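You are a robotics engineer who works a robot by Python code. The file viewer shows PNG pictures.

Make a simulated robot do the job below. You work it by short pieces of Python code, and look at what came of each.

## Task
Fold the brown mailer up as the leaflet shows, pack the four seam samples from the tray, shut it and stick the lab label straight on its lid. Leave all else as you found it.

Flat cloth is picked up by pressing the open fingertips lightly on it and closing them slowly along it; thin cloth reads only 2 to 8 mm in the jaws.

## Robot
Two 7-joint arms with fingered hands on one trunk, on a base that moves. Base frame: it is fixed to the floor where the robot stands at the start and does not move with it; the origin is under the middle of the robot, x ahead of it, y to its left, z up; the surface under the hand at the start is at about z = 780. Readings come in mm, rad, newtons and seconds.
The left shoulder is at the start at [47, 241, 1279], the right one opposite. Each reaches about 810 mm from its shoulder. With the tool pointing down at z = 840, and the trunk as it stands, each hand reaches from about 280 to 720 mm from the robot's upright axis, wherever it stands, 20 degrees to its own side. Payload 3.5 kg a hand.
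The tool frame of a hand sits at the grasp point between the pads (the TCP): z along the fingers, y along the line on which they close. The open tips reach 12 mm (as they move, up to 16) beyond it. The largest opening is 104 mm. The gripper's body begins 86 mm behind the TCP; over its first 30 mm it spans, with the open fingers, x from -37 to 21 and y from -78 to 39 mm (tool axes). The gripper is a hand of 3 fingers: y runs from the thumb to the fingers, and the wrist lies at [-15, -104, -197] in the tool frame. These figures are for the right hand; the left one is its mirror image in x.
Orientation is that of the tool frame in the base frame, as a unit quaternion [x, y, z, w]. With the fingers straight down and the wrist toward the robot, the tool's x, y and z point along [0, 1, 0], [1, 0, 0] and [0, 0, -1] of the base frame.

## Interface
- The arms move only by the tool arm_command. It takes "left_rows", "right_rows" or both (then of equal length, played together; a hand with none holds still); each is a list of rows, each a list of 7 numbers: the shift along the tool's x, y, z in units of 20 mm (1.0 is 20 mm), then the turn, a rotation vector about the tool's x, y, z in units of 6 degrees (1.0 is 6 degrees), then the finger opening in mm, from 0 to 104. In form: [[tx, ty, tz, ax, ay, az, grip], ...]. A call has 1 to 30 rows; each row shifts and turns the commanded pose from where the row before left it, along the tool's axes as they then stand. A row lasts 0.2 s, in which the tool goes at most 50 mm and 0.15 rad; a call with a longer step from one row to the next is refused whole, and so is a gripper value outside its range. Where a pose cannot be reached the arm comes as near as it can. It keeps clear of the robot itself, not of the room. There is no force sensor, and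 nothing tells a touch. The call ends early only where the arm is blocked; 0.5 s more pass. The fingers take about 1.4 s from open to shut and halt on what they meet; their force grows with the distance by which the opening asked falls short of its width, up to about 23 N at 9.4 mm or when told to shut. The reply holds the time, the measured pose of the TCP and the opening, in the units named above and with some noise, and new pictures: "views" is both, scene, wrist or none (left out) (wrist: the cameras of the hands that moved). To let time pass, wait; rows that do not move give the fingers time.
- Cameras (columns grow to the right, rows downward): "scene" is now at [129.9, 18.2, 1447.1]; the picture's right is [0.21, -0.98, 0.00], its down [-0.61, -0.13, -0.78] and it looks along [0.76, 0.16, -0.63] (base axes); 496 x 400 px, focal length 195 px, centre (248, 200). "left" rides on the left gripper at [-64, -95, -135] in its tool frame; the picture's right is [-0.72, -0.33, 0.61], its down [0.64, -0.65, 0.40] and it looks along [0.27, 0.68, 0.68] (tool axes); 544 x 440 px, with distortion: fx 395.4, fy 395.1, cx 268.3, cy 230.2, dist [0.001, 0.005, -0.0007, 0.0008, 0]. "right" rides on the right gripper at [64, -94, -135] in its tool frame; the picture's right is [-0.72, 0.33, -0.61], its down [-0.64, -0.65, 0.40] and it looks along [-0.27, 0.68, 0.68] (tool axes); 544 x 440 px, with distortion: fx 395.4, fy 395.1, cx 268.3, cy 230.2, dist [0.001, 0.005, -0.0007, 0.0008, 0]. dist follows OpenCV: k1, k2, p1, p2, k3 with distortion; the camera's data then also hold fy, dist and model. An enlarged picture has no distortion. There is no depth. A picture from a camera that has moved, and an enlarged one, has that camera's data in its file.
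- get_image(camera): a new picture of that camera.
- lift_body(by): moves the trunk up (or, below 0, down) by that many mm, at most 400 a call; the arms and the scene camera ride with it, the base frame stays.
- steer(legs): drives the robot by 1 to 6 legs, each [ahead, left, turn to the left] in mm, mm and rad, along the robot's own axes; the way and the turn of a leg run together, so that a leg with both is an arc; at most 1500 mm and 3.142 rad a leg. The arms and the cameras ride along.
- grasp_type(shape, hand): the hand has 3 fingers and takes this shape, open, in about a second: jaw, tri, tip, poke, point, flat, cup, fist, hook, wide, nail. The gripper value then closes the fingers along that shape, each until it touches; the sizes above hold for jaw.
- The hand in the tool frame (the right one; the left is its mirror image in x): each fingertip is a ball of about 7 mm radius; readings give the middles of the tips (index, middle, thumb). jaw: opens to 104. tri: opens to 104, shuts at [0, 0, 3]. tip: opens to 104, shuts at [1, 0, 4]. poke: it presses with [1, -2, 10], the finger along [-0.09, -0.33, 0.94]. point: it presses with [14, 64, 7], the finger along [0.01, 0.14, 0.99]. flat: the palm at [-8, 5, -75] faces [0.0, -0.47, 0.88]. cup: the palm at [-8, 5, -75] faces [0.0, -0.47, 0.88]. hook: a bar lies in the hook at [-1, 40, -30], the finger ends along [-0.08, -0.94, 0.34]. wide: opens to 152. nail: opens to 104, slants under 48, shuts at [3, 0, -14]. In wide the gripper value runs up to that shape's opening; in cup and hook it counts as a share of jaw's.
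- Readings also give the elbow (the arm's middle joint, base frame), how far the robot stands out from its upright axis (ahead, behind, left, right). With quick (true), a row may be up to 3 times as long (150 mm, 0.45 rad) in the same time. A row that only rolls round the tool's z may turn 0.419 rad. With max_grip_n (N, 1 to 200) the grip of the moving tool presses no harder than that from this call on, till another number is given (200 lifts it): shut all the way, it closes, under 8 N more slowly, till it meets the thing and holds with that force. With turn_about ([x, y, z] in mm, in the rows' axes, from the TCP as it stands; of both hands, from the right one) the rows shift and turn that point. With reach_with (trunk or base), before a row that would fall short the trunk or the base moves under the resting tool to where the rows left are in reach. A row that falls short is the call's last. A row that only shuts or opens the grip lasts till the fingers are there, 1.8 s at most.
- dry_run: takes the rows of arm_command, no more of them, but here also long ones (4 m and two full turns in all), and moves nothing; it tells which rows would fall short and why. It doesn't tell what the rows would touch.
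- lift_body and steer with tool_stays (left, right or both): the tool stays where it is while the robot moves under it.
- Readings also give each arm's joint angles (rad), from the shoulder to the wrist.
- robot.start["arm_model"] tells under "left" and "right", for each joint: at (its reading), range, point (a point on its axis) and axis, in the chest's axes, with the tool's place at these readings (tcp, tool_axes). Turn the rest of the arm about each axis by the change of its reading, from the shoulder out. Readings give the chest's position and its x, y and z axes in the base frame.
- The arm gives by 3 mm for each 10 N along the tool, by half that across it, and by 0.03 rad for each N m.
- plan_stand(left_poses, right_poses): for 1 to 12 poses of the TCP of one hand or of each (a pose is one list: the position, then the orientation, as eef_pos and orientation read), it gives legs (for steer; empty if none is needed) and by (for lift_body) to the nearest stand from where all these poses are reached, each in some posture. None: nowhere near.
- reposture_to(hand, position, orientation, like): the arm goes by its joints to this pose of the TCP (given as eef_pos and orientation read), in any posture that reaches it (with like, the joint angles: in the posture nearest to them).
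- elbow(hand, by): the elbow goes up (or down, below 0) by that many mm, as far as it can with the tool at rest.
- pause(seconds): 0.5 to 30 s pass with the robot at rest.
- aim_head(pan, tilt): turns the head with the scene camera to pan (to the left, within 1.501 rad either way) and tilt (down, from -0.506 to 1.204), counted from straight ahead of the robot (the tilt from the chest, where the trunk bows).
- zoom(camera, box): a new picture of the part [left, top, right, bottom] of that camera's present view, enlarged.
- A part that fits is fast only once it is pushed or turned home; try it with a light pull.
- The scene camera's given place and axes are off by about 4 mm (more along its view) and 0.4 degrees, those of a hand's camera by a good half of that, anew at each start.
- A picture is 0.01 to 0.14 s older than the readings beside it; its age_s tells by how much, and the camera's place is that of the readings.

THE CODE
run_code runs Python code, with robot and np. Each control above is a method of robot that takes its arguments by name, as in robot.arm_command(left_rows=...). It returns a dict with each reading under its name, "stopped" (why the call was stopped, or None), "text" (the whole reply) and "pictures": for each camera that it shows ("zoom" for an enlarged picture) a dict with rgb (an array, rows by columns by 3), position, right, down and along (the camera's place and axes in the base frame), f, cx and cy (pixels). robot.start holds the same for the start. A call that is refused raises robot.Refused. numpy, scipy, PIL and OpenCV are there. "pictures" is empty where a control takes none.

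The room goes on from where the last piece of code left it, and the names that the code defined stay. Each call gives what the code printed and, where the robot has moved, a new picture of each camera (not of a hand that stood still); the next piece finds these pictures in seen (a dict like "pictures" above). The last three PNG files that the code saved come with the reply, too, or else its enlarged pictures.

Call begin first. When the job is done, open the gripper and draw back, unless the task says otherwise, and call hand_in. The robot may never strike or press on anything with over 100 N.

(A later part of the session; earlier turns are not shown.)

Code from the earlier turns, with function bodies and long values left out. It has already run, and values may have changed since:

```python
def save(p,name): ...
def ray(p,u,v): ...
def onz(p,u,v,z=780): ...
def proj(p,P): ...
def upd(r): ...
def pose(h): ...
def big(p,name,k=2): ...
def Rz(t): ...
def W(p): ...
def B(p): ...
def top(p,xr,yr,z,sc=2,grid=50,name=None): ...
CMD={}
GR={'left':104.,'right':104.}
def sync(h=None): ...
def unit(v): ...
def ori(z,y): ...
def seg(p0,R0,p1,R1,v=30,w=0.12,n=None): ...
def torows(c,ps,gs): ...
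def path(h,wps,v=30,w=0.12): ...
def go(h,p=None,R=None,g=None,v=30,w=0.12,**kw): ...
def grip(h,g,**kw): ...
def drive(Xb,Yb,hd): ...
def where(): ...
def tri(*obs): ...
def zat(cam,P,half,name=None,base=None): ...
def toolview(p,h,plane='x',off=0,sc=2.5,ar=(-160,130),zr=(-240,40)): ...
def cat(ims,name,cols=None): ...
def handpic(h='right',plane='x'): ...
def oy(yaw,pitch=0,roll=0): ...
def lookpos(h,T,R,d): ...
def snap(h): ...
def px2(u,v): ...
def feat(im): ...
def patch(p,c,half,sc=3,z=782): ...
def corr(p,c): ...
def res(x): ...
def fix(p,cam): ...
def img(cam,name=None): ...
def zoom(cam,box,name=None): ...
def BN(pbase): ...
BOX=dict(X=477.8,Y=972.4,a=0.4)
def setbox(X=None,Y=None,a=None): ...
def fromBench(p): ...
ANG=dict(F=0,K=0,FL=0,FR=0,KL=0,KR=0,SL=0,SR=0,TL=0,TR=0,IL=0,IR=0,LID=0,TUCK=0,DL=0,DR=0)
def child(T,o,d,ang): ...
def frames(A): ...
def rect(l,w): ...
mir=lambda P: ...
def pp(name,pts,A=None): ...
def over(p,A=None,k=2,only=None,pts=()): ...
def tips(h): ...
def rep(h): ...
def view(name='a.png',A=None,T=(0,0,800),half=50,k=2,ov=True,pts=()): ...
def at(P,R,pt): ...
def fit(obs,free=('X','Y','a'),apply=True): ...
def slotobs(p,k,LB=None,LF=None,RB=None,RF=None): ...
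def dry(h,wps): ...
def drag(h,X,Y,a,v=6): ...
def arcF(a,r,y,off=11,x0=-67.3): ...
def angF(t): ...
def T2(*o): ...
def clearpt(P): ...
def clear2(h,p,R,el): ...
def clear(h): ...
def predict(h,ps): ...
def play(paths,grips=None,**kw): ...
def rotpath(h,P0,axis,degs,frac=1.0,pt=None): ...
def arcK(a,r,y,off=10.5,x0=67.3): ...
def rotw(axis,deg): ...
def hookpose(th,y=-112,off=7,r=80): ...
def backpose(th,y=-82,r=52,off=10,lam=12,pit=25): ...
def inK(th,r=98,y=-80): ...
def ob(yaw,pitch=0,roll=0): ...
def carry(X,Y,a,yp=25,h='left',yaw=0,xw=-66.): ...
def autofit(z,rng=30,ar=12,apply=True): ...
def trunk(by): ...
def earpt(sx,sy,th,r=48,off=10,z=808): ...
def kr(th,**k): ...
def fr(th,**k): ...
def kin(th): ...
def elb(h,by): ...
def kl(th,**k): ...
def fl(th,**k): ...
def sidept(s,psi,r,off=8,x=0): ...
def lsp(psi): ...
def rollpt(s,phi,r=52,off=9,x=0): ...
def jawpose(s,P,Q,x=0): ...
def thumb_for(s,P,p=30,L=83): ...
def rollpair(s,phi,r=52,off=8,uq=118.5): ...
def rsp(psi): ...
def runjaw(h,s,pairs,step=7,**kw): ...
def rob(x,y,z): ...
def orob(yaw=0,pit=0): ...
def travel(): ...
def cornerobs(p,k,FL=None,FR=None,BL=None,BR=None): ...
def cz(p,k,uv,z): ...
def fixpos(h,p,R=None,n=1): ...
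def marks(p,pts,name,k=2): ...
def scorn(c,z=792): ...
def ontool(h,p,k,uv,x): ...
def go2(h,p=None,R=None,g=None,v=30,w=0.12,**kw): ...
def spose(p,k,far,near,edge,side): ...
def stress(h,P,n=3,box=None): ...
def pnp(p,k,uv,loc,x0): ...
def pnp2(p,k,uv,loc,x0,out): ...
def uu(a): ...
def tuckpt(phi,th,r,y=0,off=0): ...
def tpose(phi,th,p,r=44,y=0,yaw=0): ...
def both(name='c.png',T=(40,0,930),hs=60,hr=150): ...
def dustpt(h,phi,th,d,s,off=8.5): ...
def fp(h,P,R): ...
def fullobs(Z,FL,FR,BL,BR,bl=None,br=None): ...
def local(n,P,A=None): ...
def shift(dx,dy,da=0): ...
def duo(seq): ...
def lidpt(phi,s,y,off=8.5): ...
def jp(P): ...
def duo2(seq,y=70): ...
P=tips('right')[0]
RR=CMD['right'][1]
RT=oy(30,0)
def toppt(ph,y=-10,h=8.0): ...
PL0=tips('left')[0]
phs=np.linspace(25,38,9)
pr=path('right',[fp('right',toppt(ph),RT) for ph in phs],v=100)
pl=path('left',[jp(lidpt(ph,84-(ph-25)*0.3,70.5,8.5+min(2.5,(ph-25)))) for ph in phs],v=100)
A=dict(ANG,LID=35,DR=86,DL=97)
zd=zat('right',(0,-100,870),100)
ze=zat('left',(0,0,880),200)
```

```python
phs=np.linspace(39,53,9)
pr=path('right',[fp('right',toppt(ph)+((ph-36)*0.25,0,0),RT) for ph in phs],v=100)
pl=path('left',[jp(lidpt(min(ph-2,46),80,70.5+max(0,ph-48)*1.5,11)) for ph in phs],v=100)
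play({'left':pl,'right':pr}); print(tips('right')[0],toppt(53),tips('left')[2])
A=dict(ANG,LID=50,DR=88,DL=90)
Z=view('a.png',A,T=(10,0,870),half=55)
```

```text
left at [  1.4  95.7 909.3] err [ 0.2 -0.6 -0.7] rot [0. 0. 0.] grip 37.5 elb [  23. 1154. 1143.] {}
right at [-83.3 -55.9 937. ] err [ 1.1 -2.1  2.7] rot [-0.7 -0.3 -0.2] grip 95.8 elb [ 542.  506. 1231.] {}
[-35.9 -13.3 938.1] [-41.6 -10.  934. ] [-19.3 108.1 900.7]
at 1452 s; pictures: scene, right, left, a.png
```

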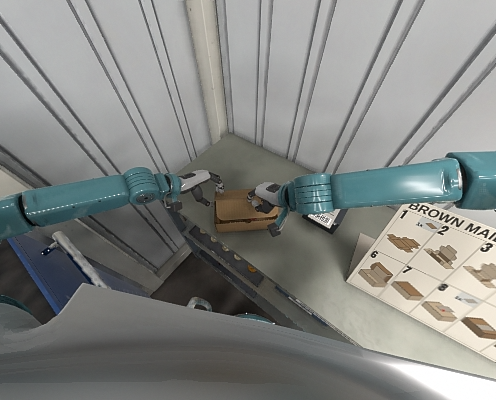

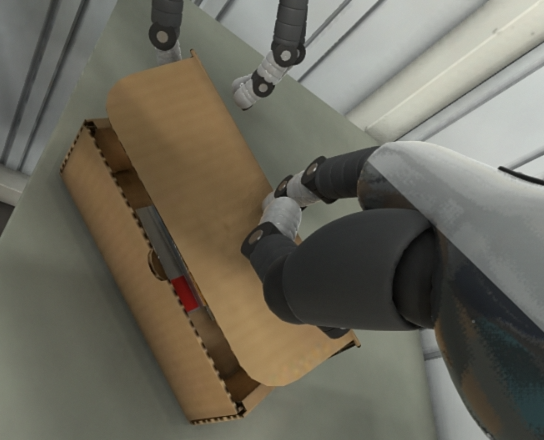

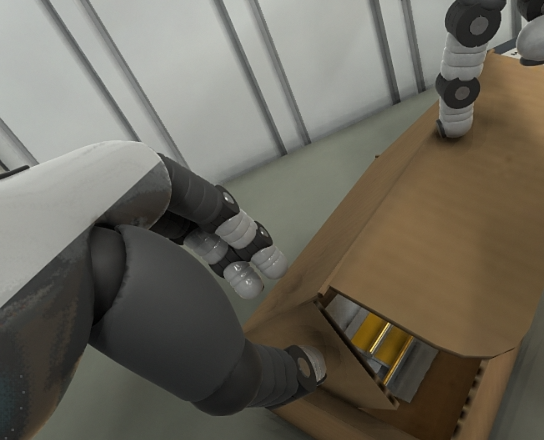

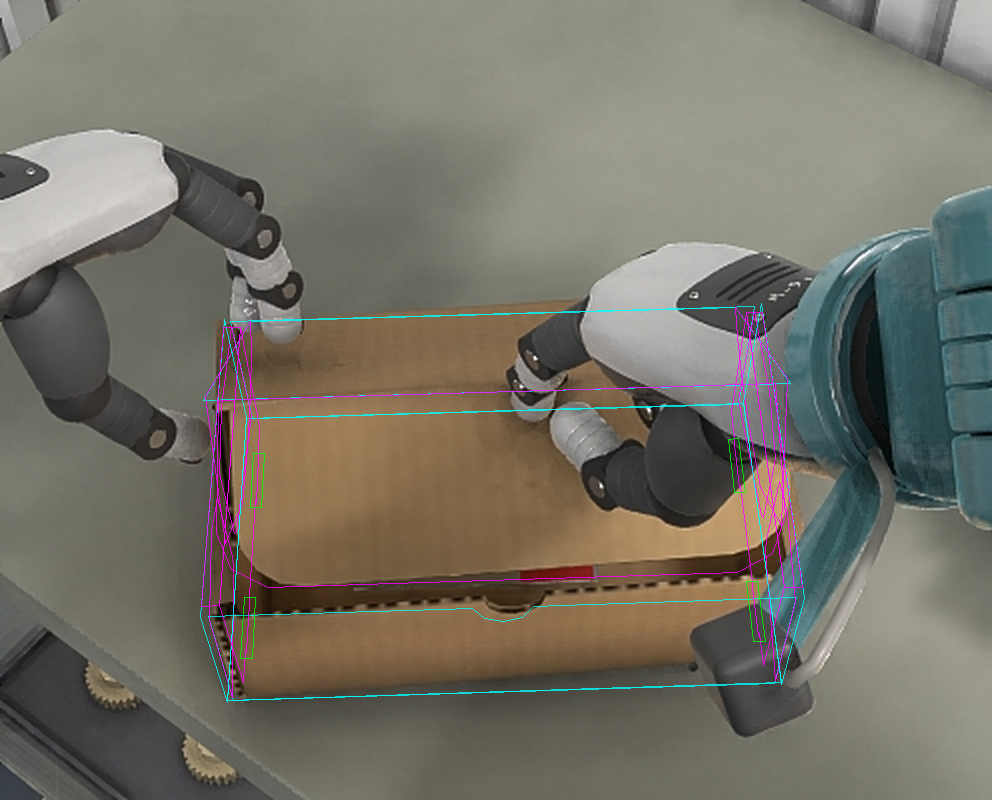

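```python
H=img('right'); big(H,'h.png',2)
HL=img('left'); big(HL,'hl.png',2)
```

```text
at 1452 s; pictures: h.png, hl.png
```

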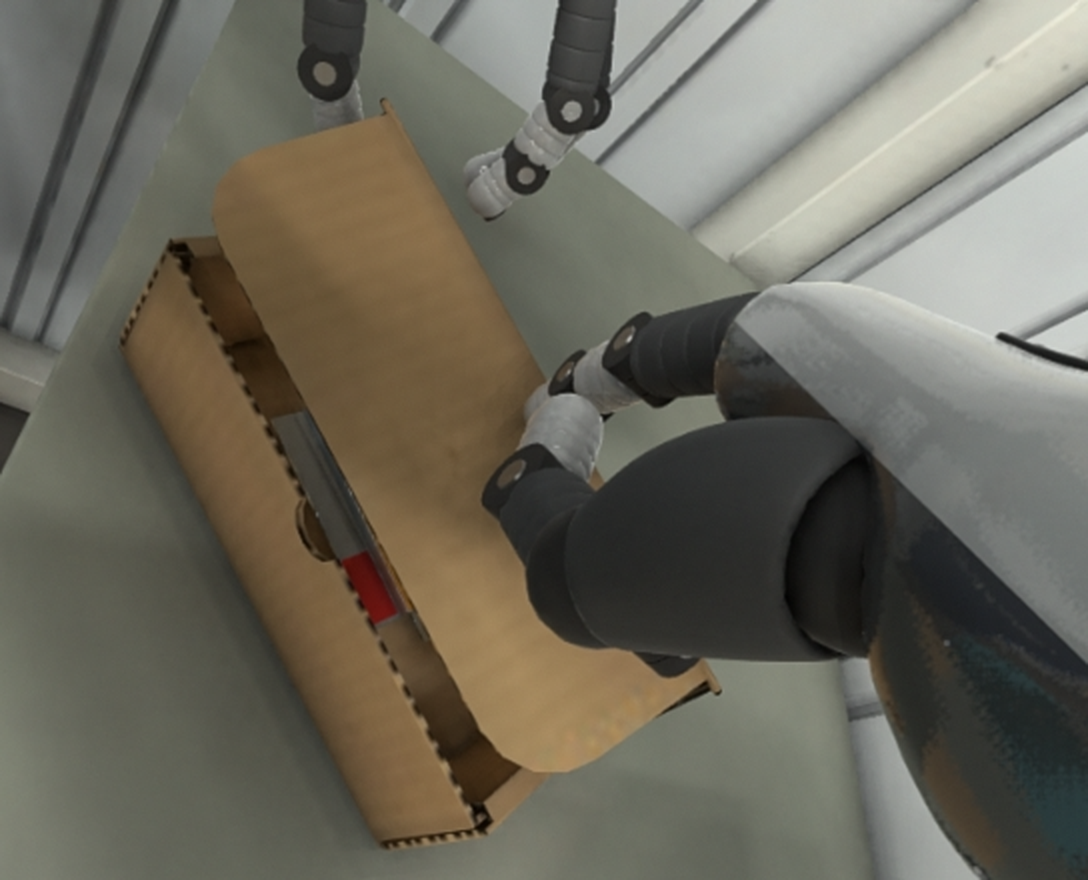

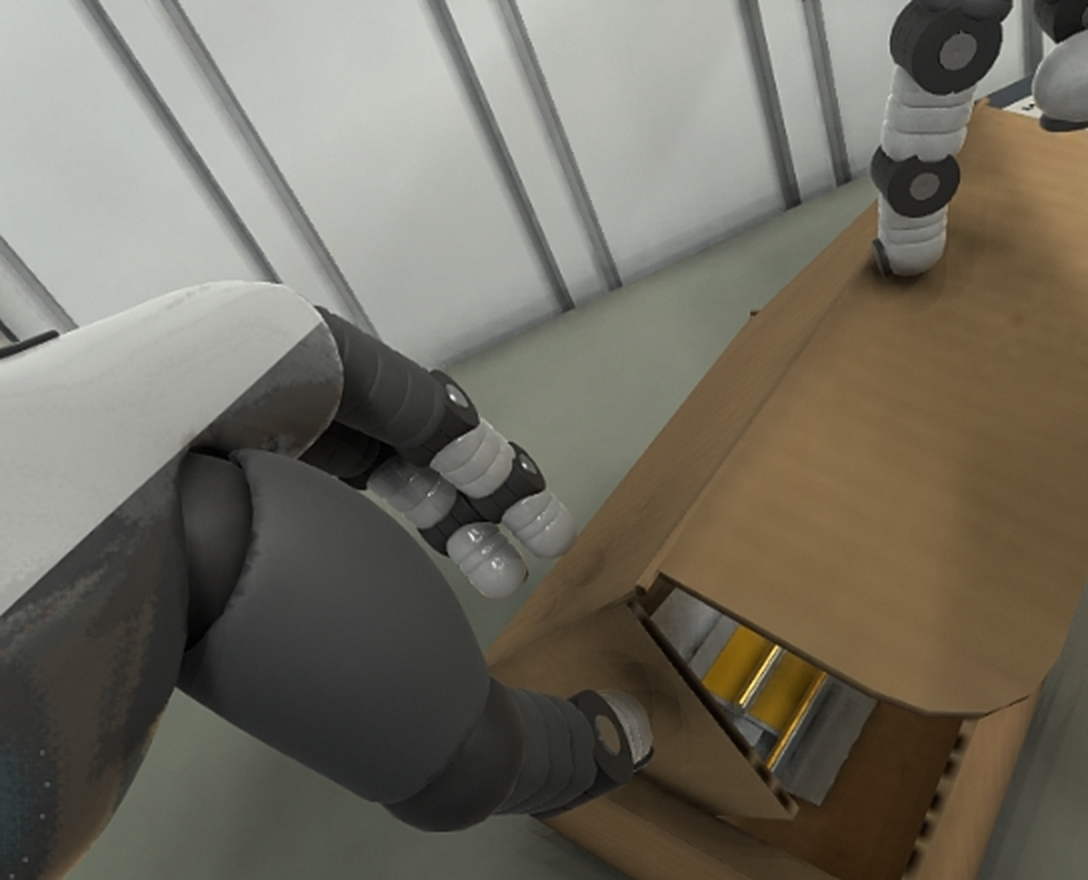

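```python
ANG.update(LID=53,DL=88,DR=88,TUCK=61)
fit(fullobs(H,(170,239),(488,836),None,None,(122,346),(383,848)),free=('X','Y','a'))
fit([(H,2,386,100,'LID',(129.5,98)),(H,2,719,690,'LID',(129.5,-98)),(HL,2,638,587,'LID',(129.5,98)),(H,2,360,510,'TUCK',(63,-10)),(HL,2,797,812,'DL',(59,-103))],free=('LID','TUCK','DL'))
over(H,k=2).save('h.png'); over(HL,k=2).save('hl.png'); print(BN(W((-68,110,780))),tips('left'),tips('right')[0])
```

```text
{'X': np.float64(497.8), 'Y': np.float64(948.1), 'a': np.float64(42.0)} res [ 5. -5.  7. -0. -6. -1. -4.  4.]
{'LID': np.float64(52.4), 'TUCK': np.float64(56.8), 'DL': np.float64(89.9)} res [ -3.   3.  -2.   6.  -3.   6.   6.   5. -10.  -5.]
[373.7 984.4 780. ] [[ 13.8  78.6 913.5]
 [ 25.4  89.9 909.1]
 [-21.8 111.4 900.7]] [-44.2  -9.  938.1]
at 1452 s; pictures: h.png, hl.png
```

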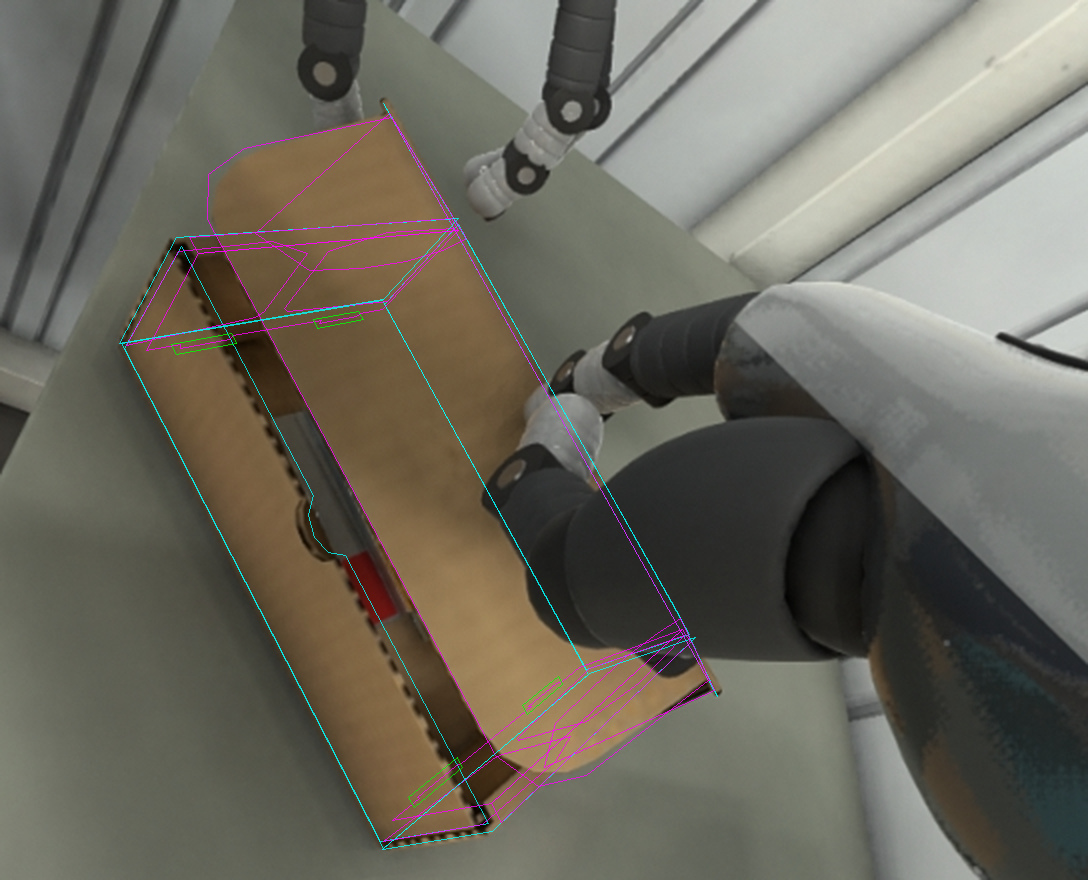

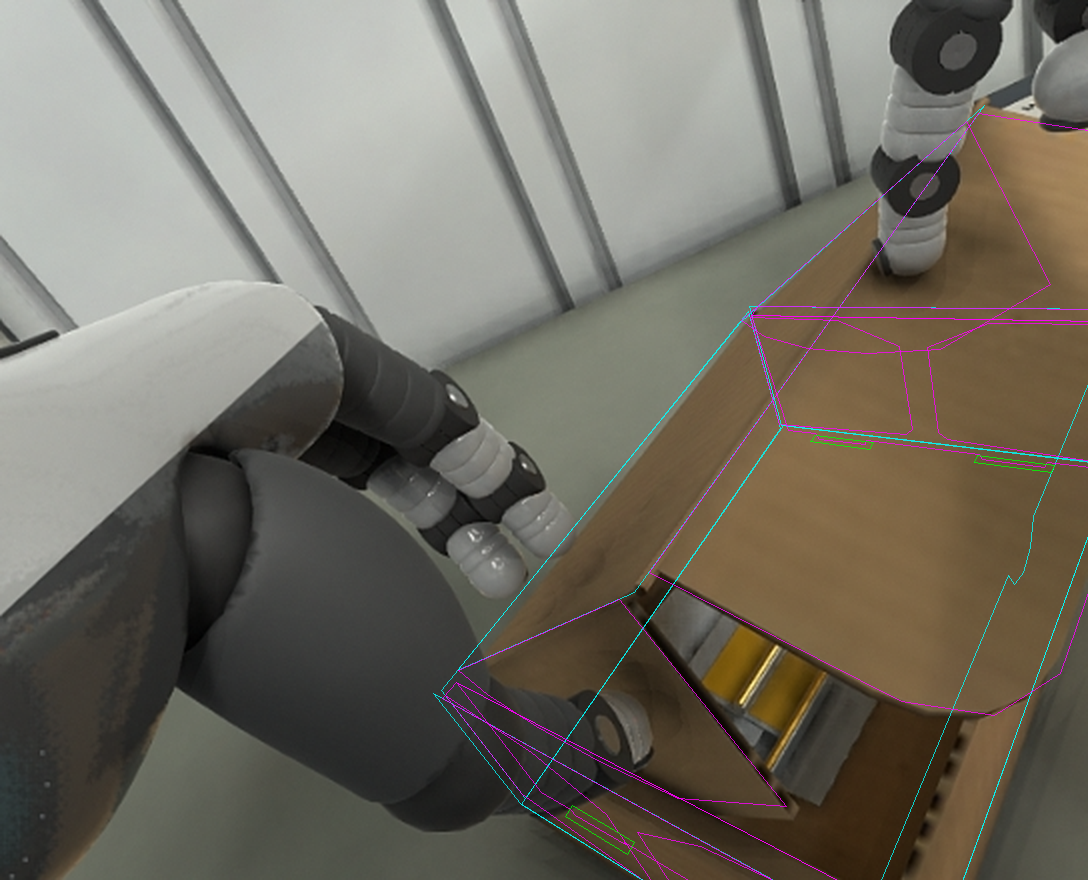

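```python
ANG['F']=87.5; sync('left')
P=B(pose('left')[0]); go('left',P+np.array([5,45,60]),v=14)
upd(robot.grasp_type(shape='point',hand='left')); GR['left']=104; sync('left')
LP=oy(-62,0)
play({'left':path('left',[fp('left',lidpt(52,108,60,50),LP),fp('left',lidpt(52,108,42,14),LP)],v=14)}); sync('left')
play({'left':path('left',[fp('left',lidpt(53,108,42,7.5),LP)],v=2)}); print(tips('left')[0],lidpt(53,108,42,7.5))
RT=CMD['right'][1]; P=tips('right')[0]
play({'right':path('right',[fp('right',P+(0,0,25),RT),fp('right',P+(-30,-20,30),RT)],v=6)})
Z=view('a.png',T=(0,0,870),half=55)
H=img('right'); over(H,k=2).save('h.png')
```

```text
left at [  2.1 145.9 968.1] err [-1.3  2.9 -1.2] rot [0. 0. 0.] grip 37.5 elb [ -12. 1170. 1200.] {}
left at [-25.2 102.3 929.2] err [ 0.3 -1.   0.8] rot [-0.1  0.2  0.1] grip 0.1 elb [  65. 1167. 1176.] {}
left at [-30.8 101.5 921.1] err [-0.1 -1.8 -0.8] rot [-0.3  0.2  0.2] grip 0.1 elb [  61. 1165. 1175.] {}
[-13.4  39.4 921.5] [-14.4  42.  921.5]
right at [-122.8  -69.5  967.5] err [ 1.6 -1.5  1.3] rot [-0.  -0.3 -0.2] grip 96.2 elb [ 550.  474. 1255.] {}
at 1461 s; pictures: scene, right, left, a.png, h.png
```

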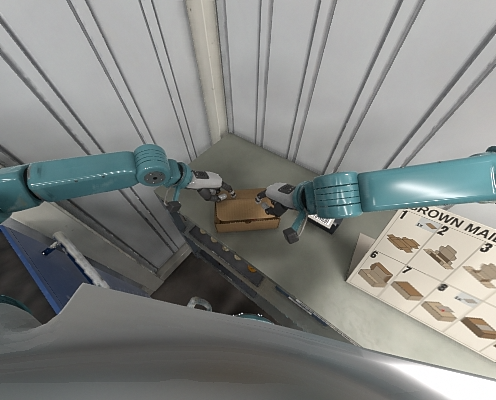

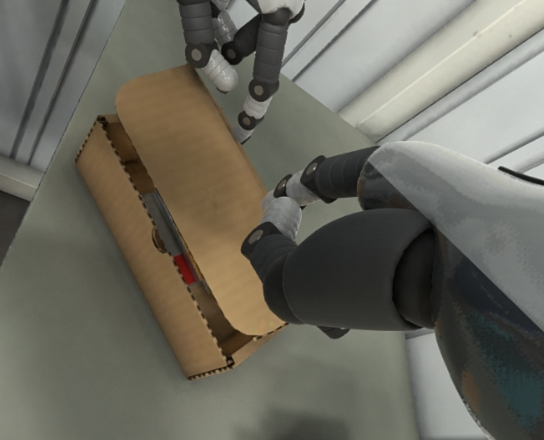

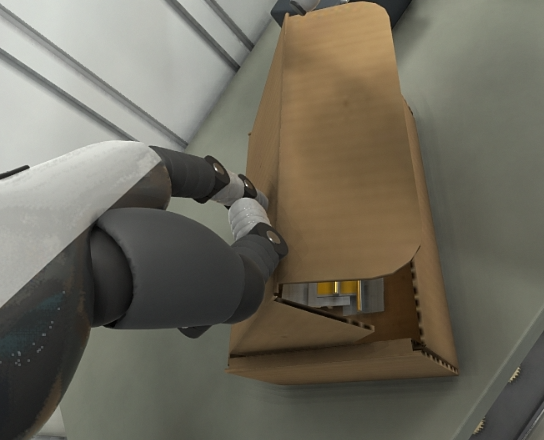

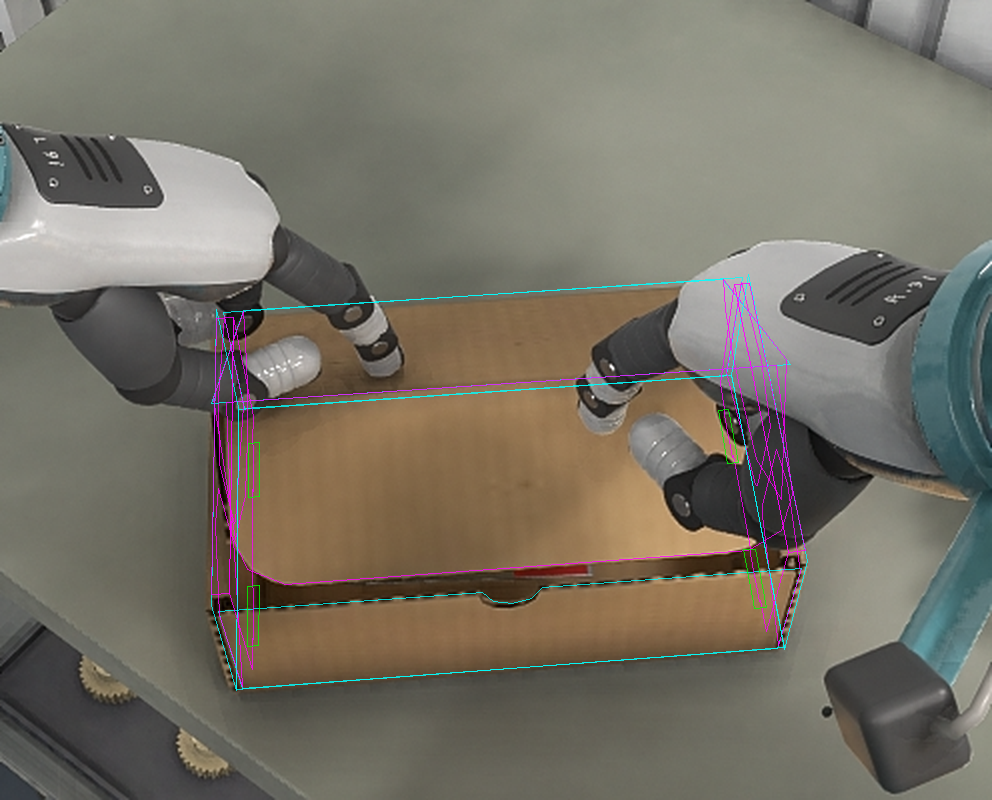

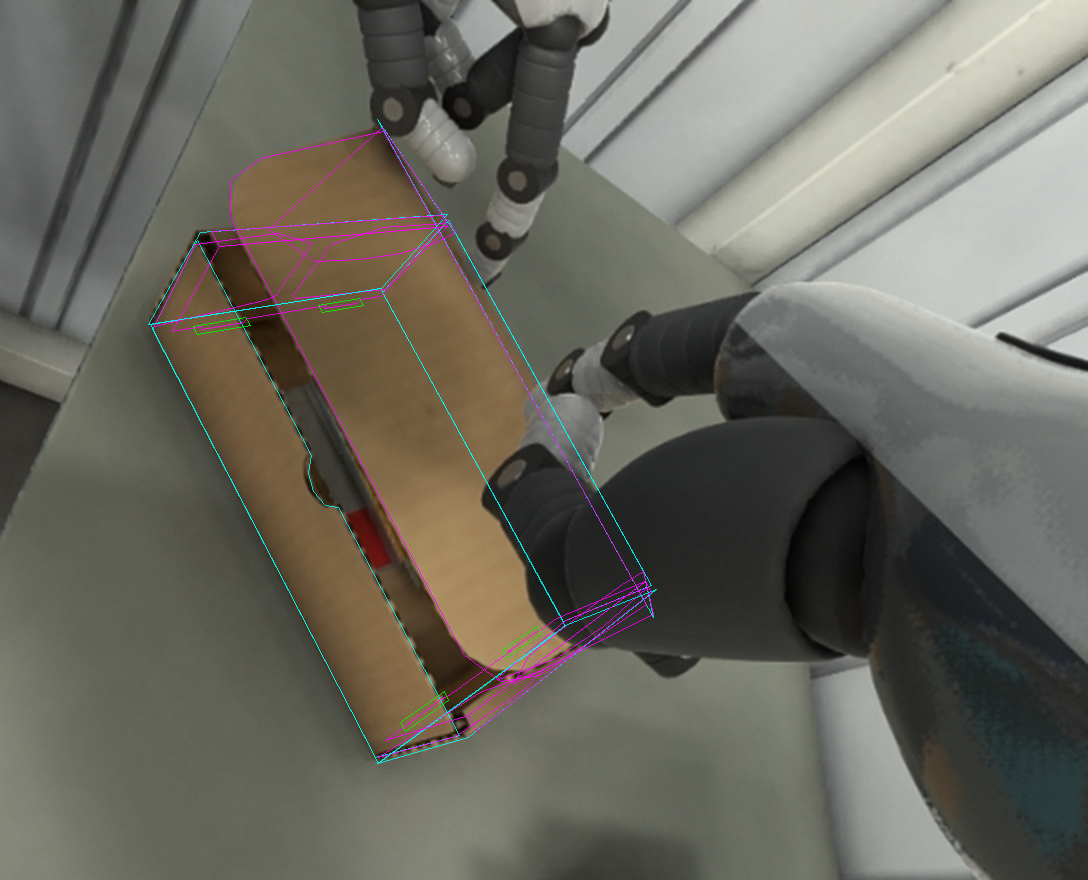

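```python
RT=oy(35,8); YT=-12
def tk(ph,th,r=38,off=8.5): return fp('right',tuckpt(ph,th,r,YT,off),RT)
play({'right':path('right',[tk(53,57,38,25),tk(53,57,38,12)],v=8)}); sync('right')
play({'right':path('right',[tk(53,th) for th in np.linspace(57,104,11)],v=100)}); print(tips('right')[0],tuckpt(53,104,38,YT,8.5))
A=dict(ANG,LID=53,TUCK=104)
H=img('left'); over(H,A,k=2).save('h.png')
Z=view('a.png',A,T=(0,0,870),half=55)
```

```text
right at [-116.7  -59.9  918.6] err [ 2.1 -0.8  0.3] rot [-0.3 -0.3 -0.5] grip 96.2 elb [ 542.  458. 1205.] {}
right at [-101.8  -60.   890.1] err [-0.2 -0.8  1.8] rot [-0.2 -0.   0.1] grip 96.2 elb [ 533.  466. 1187.] {}
[-58.7 -13.9 898.8] [-58.8 -12.  896.8]
at 1466 s; pictures: scene, right, h.png, a.png
```

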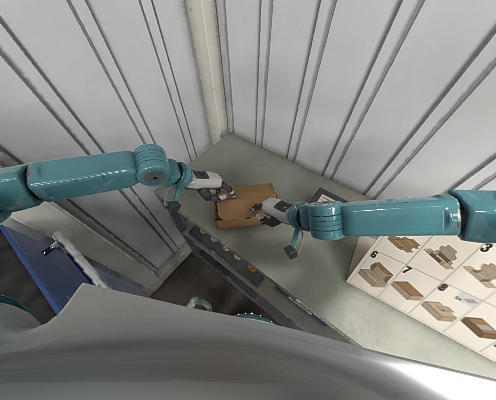

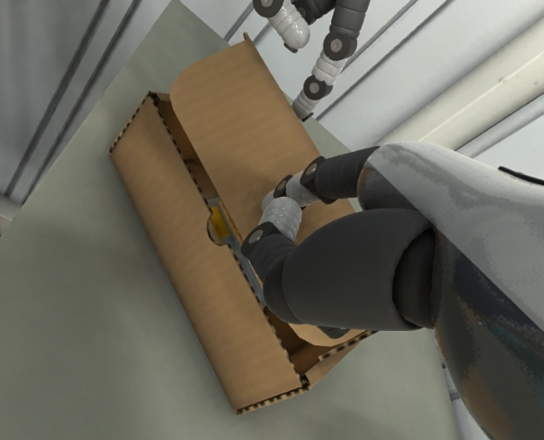

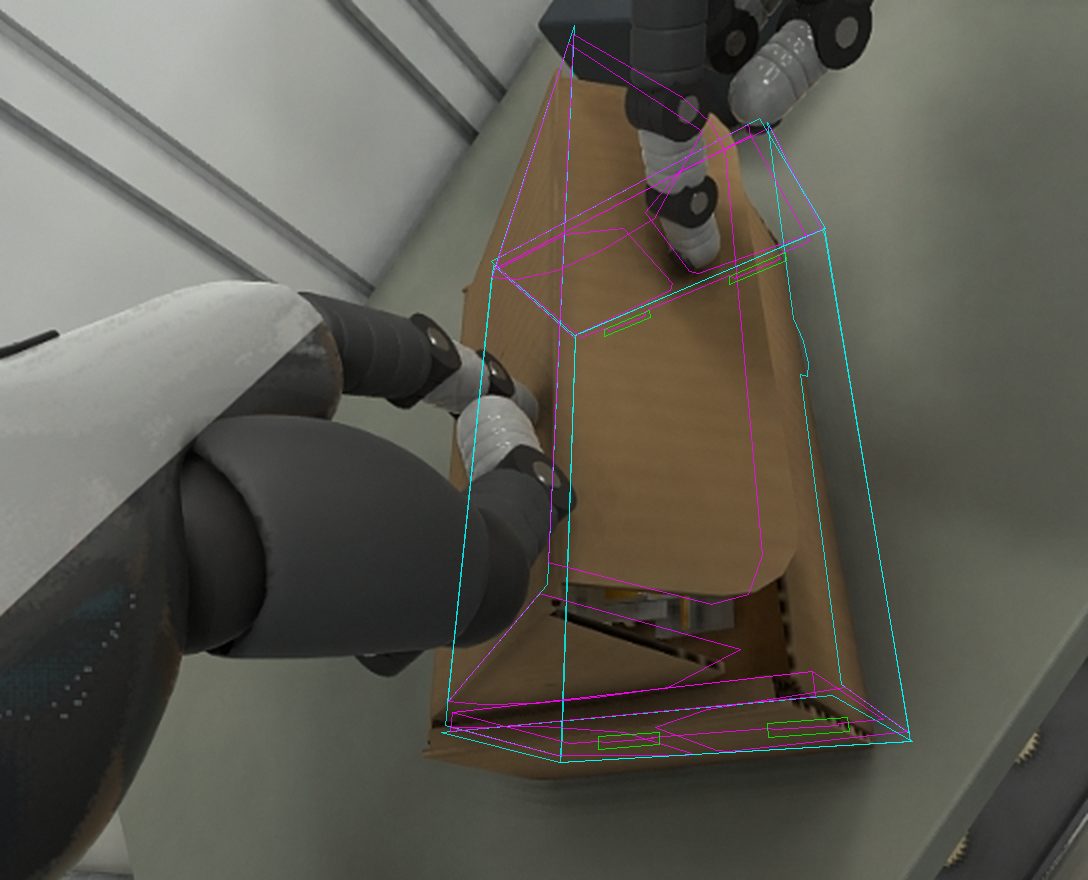

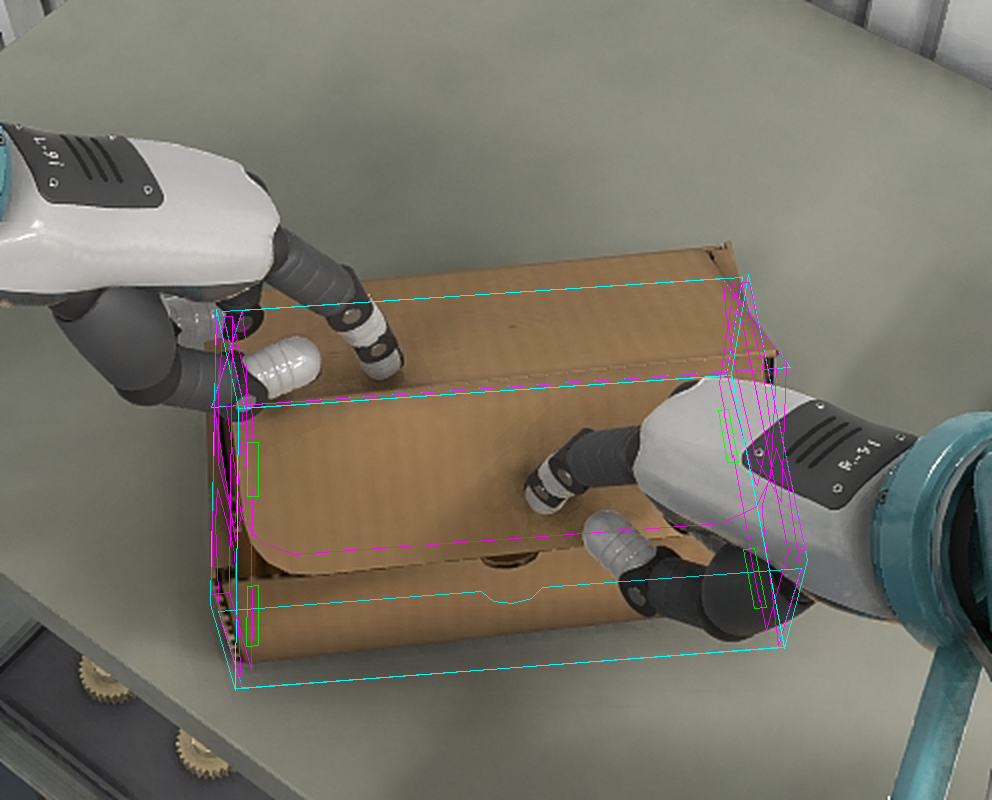

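```python
P=tips('right')[0]
play({'right':path('right',[fp('right',P+(-22,0,18),RT),fp('right',P+(-50,-25,60),RT)],v=6)})
P=tips('left')[0]; LP=oy(-85,0)
play({'left':path('left',[fp('left',P+(25,0,45),CMD['left'][1])],v=5)})
play({'left':path('left',[fp('left',P+(80,-10,40),LP)],v=12)})
H=img('right'); big(H,'h.png',2)
Z=view('a.png',T=(10,0,870),half=55,ov=False)
```

```text
right at [-152.6  -87.8  951.1] err [-1.2 -1.7  0.7] rot [ 0.1 -0.3  0.2] grip 0.0 elb [ 542.  415. 1229.] {}
left at [ -3.6 101.4 966.9] err [-0.3 -0.3 -0.5] rot [-0.   0.1  0.2] grip 0.1 elb [  77. 1171. 1194.] {}
left at [ 77.2  92.2 961.9] err [ 0.4 -0.9 -0.5] rot [ 0.1 -0.3  0.3] grip 0.1 elb [ 150. 1150. 1182.] {}
at 1474 s; pictures: scene, right, left, h.png, a.png
```

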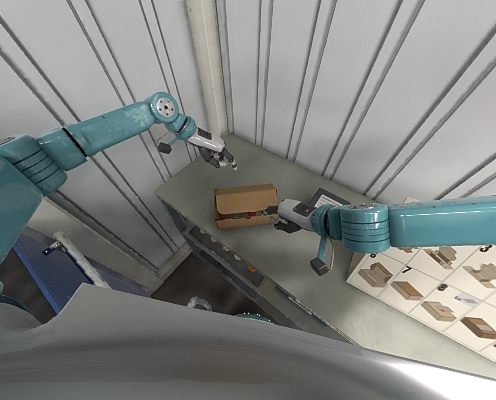

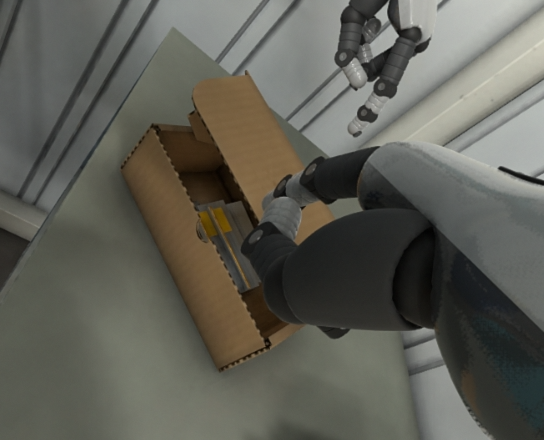

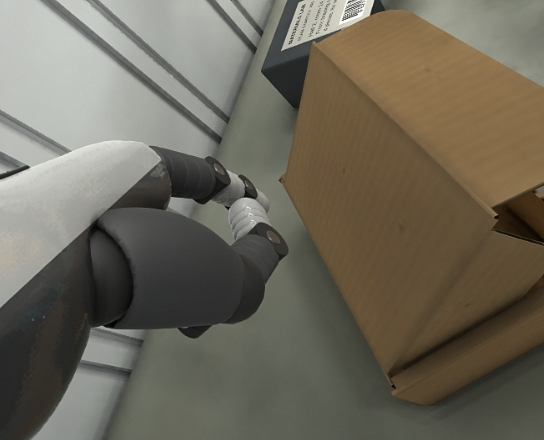

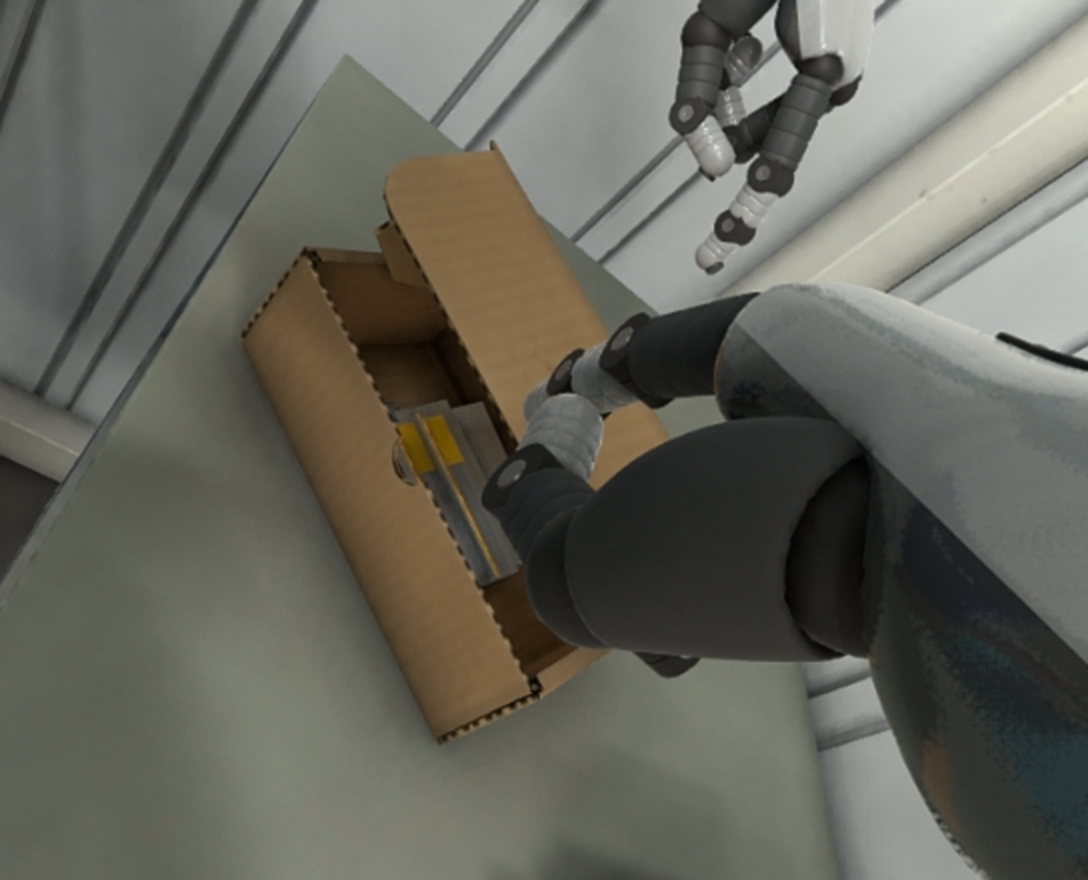

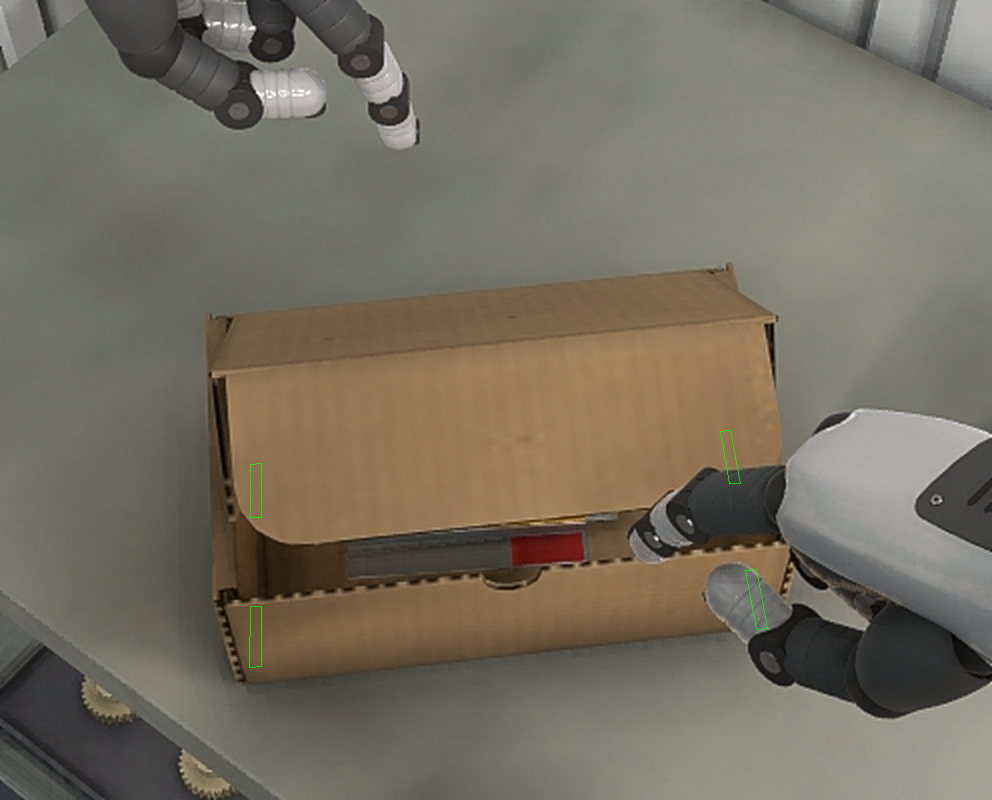

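```python
import inspect
fit(fullobs(H,(305,247),(540,697),None,None,(243,338),(440,743))+fullobs(Z,(214,597),None,(208,315),(731,264),(240,682)),free=('X','Y','a'))
fit([(H,2,492,142,'LID',(129.5,98,0)),(Z,2,212,375,'LID',(129.5,98,0)),(Z,2,778,317,'LID',(129.5,-98,0))],free=('LID',))
fit([(Z,2,515,527,'TUCK',(63,0,0))],free=('TUCK',))
Z=view('a.png',T=(0,0,860),half=55)
H=img('right'); over(H).save('b.png')
L=img('left'); over(L).save('c.png')
print(BOX,ANG); rep('left'); rep('right')
```

```text
{'X': np.float64(508.9), 'Y': np.float64(960.9), 'a': np.float64(44.2)} res [ 2. -3.  3.  2. -7. -0. -5.  4. -2. -1. -3. -7.  3. -7.  0.  4.]
{'LID': np.float64(49.1)} res [-1.  2. -2. -2.  1.  0.]
{'TUCK': np.float64(80.6)} res [ 0. -0.]
{'X': 508.89130176014595, 'Y': 960.880968506433, 'a': 44.206950931421055} {'F': 87.5, 'K': 90, 'FL': 87, 'FR': 87, 'KL': 87, 'KR': 87, 'SL': 90, 'SR': 90, 'TL': 90, 'TR': 90, 'IL': 90, 'IR': 90, 'LID': np.float64(49.126930220378405), 'TUCK': np.float64(80.6174866559175), 'DL': np.float64(89.8769735368065), 'DR': 88}
left at [ 63.9  87.8 961.9] err [ 0.3 -0.9 -0.5] rot [ 0.1 -0.3  0.3] grip 0.1 elb [ 150. 1150. 1182.] {}
right at [-172.7  -82.9  951. ] err [-1.2 -1.4  0.6] rot [ 0.1 -0.3  0.2] grip 0.0 elb [ 542.  415. 1229.] {}
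at 1474 s; pictures: a.png, b.png, c.png
```

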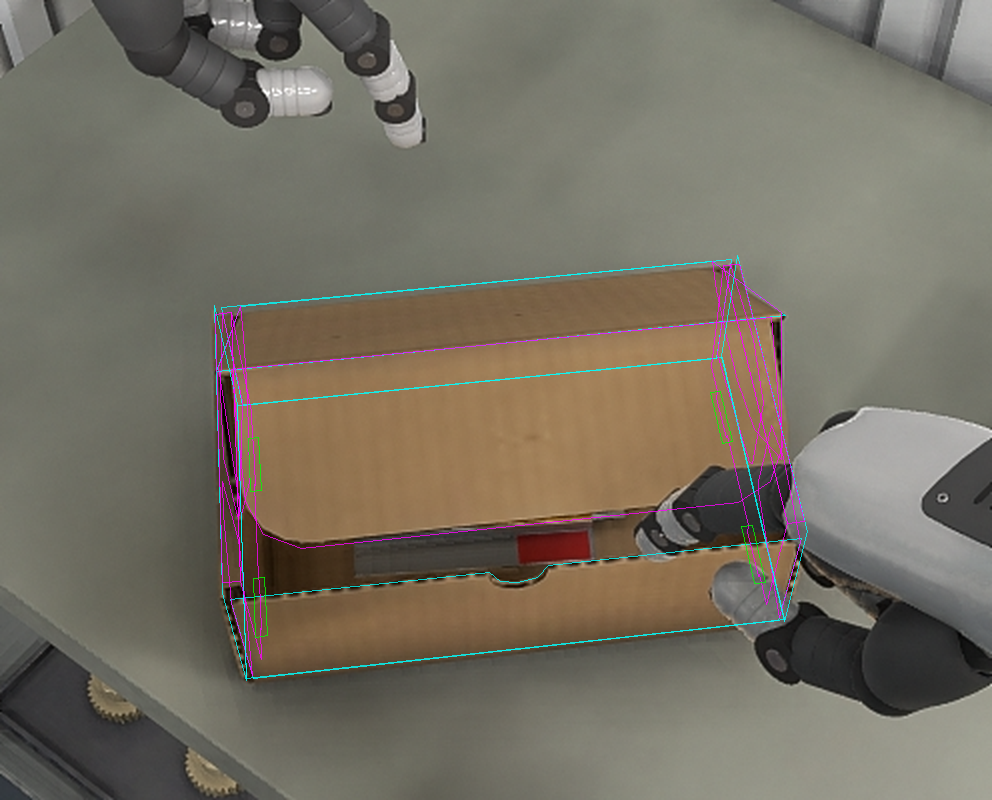

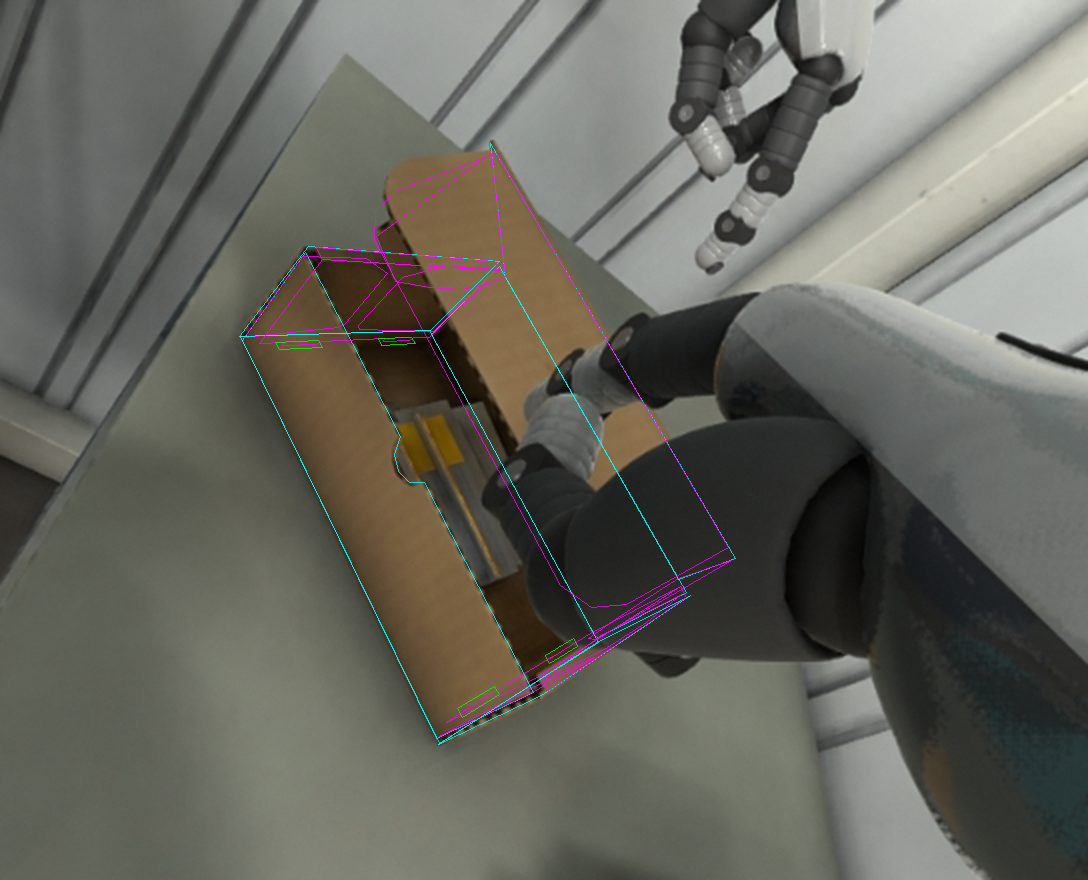

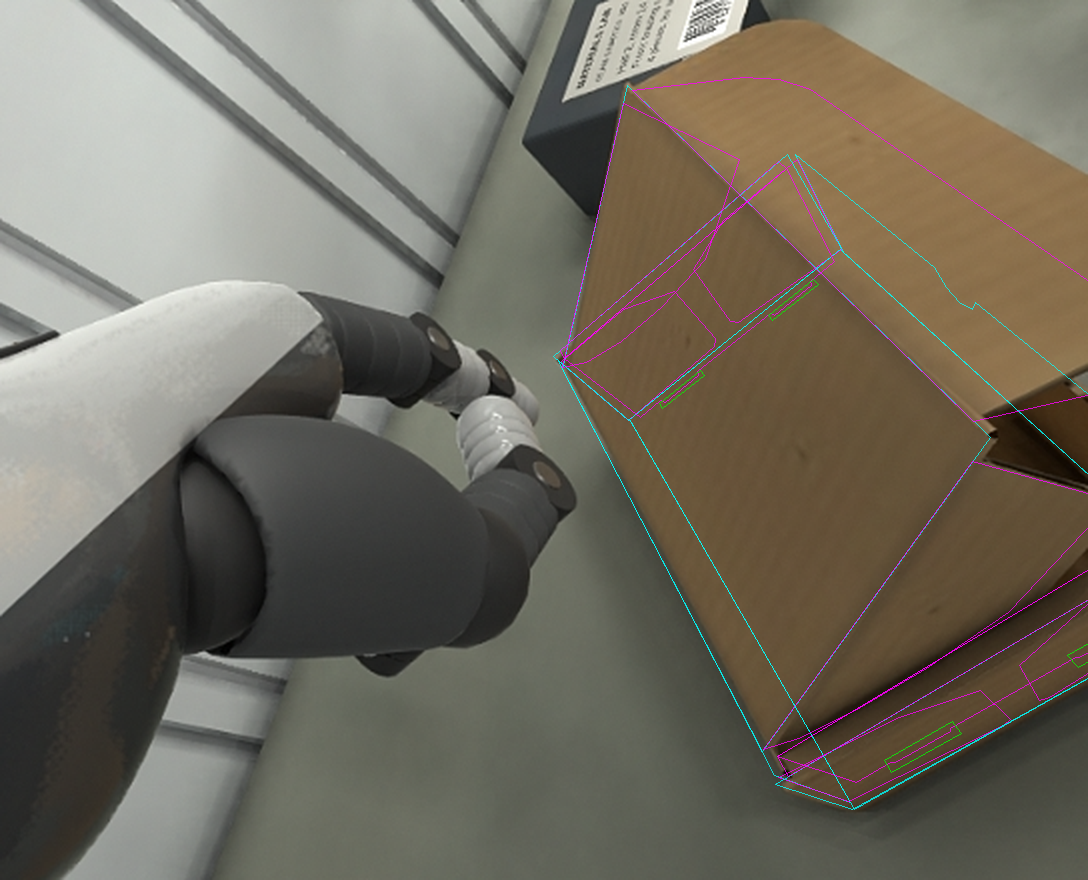

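```python
ANG['TUCK']=57
sync()
LP=oy(-85,0); RT=oy(35,8); YT=-12
def lf(ph,s=42,off=7.5,y=-8): return fp('left',lidpt(ph,s,y,off),LP)
print(lidpt(49,42,-8,7.5), lf(49)[0], tk(55,57,38,20)[0])
play({'left':path('left',[lf(49,42,30),lf(49,42,13)],v=25)},{'left':None})
rep('left'); print(tips('left'))
play({'left':path('left',[lf(49),lf(55)],v=8)},{'left':None})
rep('left'); print(tips('left'))
L=img('left'); over(L,{'LID':55}).save('c.png')
H=img('right'); over(H,{'LID':55}).save('b.png')
```

```text
[ 40.5  -8.  883.7] [ 49.5  54.8 884.1] [-124.3  -59.2  920.7]
left at [ 52.5  53.5 888. ] err [-0.6 -1.3 -0.3] rot [ 0.1  0.4 -0.1] grip 0.1 elb [ 169. 1125. 1153.] {}
left at [ 52.5  53.5 888. ] err [-0.6 -1.3 -0.3] rot [ 0.1  0.4 -0.1] grip 0.1 elb [ 169. 1125. 1153.] {}
[[ 43.3  -9.9 887.1]
 [ 61.7  61.5 945.1]
 [ 36.6  20.8 913.8]]
left at [ 47.3  54.  883.5] err [ 1.1 -0.9  2.4] rot [-0.4  0.4 -0.3] grip 0.1 elb [ 162. 1128. 1148.] {}
left at [ 47.3  54.  883.5] err [ 1.1 -0.9  2.4] rot [-0.4  0.4 -0.3] grip 0.1 elb [ 162. 1128. 1148.] {}
[[ 40.1 -10.1 884.1]
 [ 56.4  62.4 940.5]
 [ 31.5  21.3 909.6]]
at 1476 s; pictures: scene, left, c.png, b.png
```

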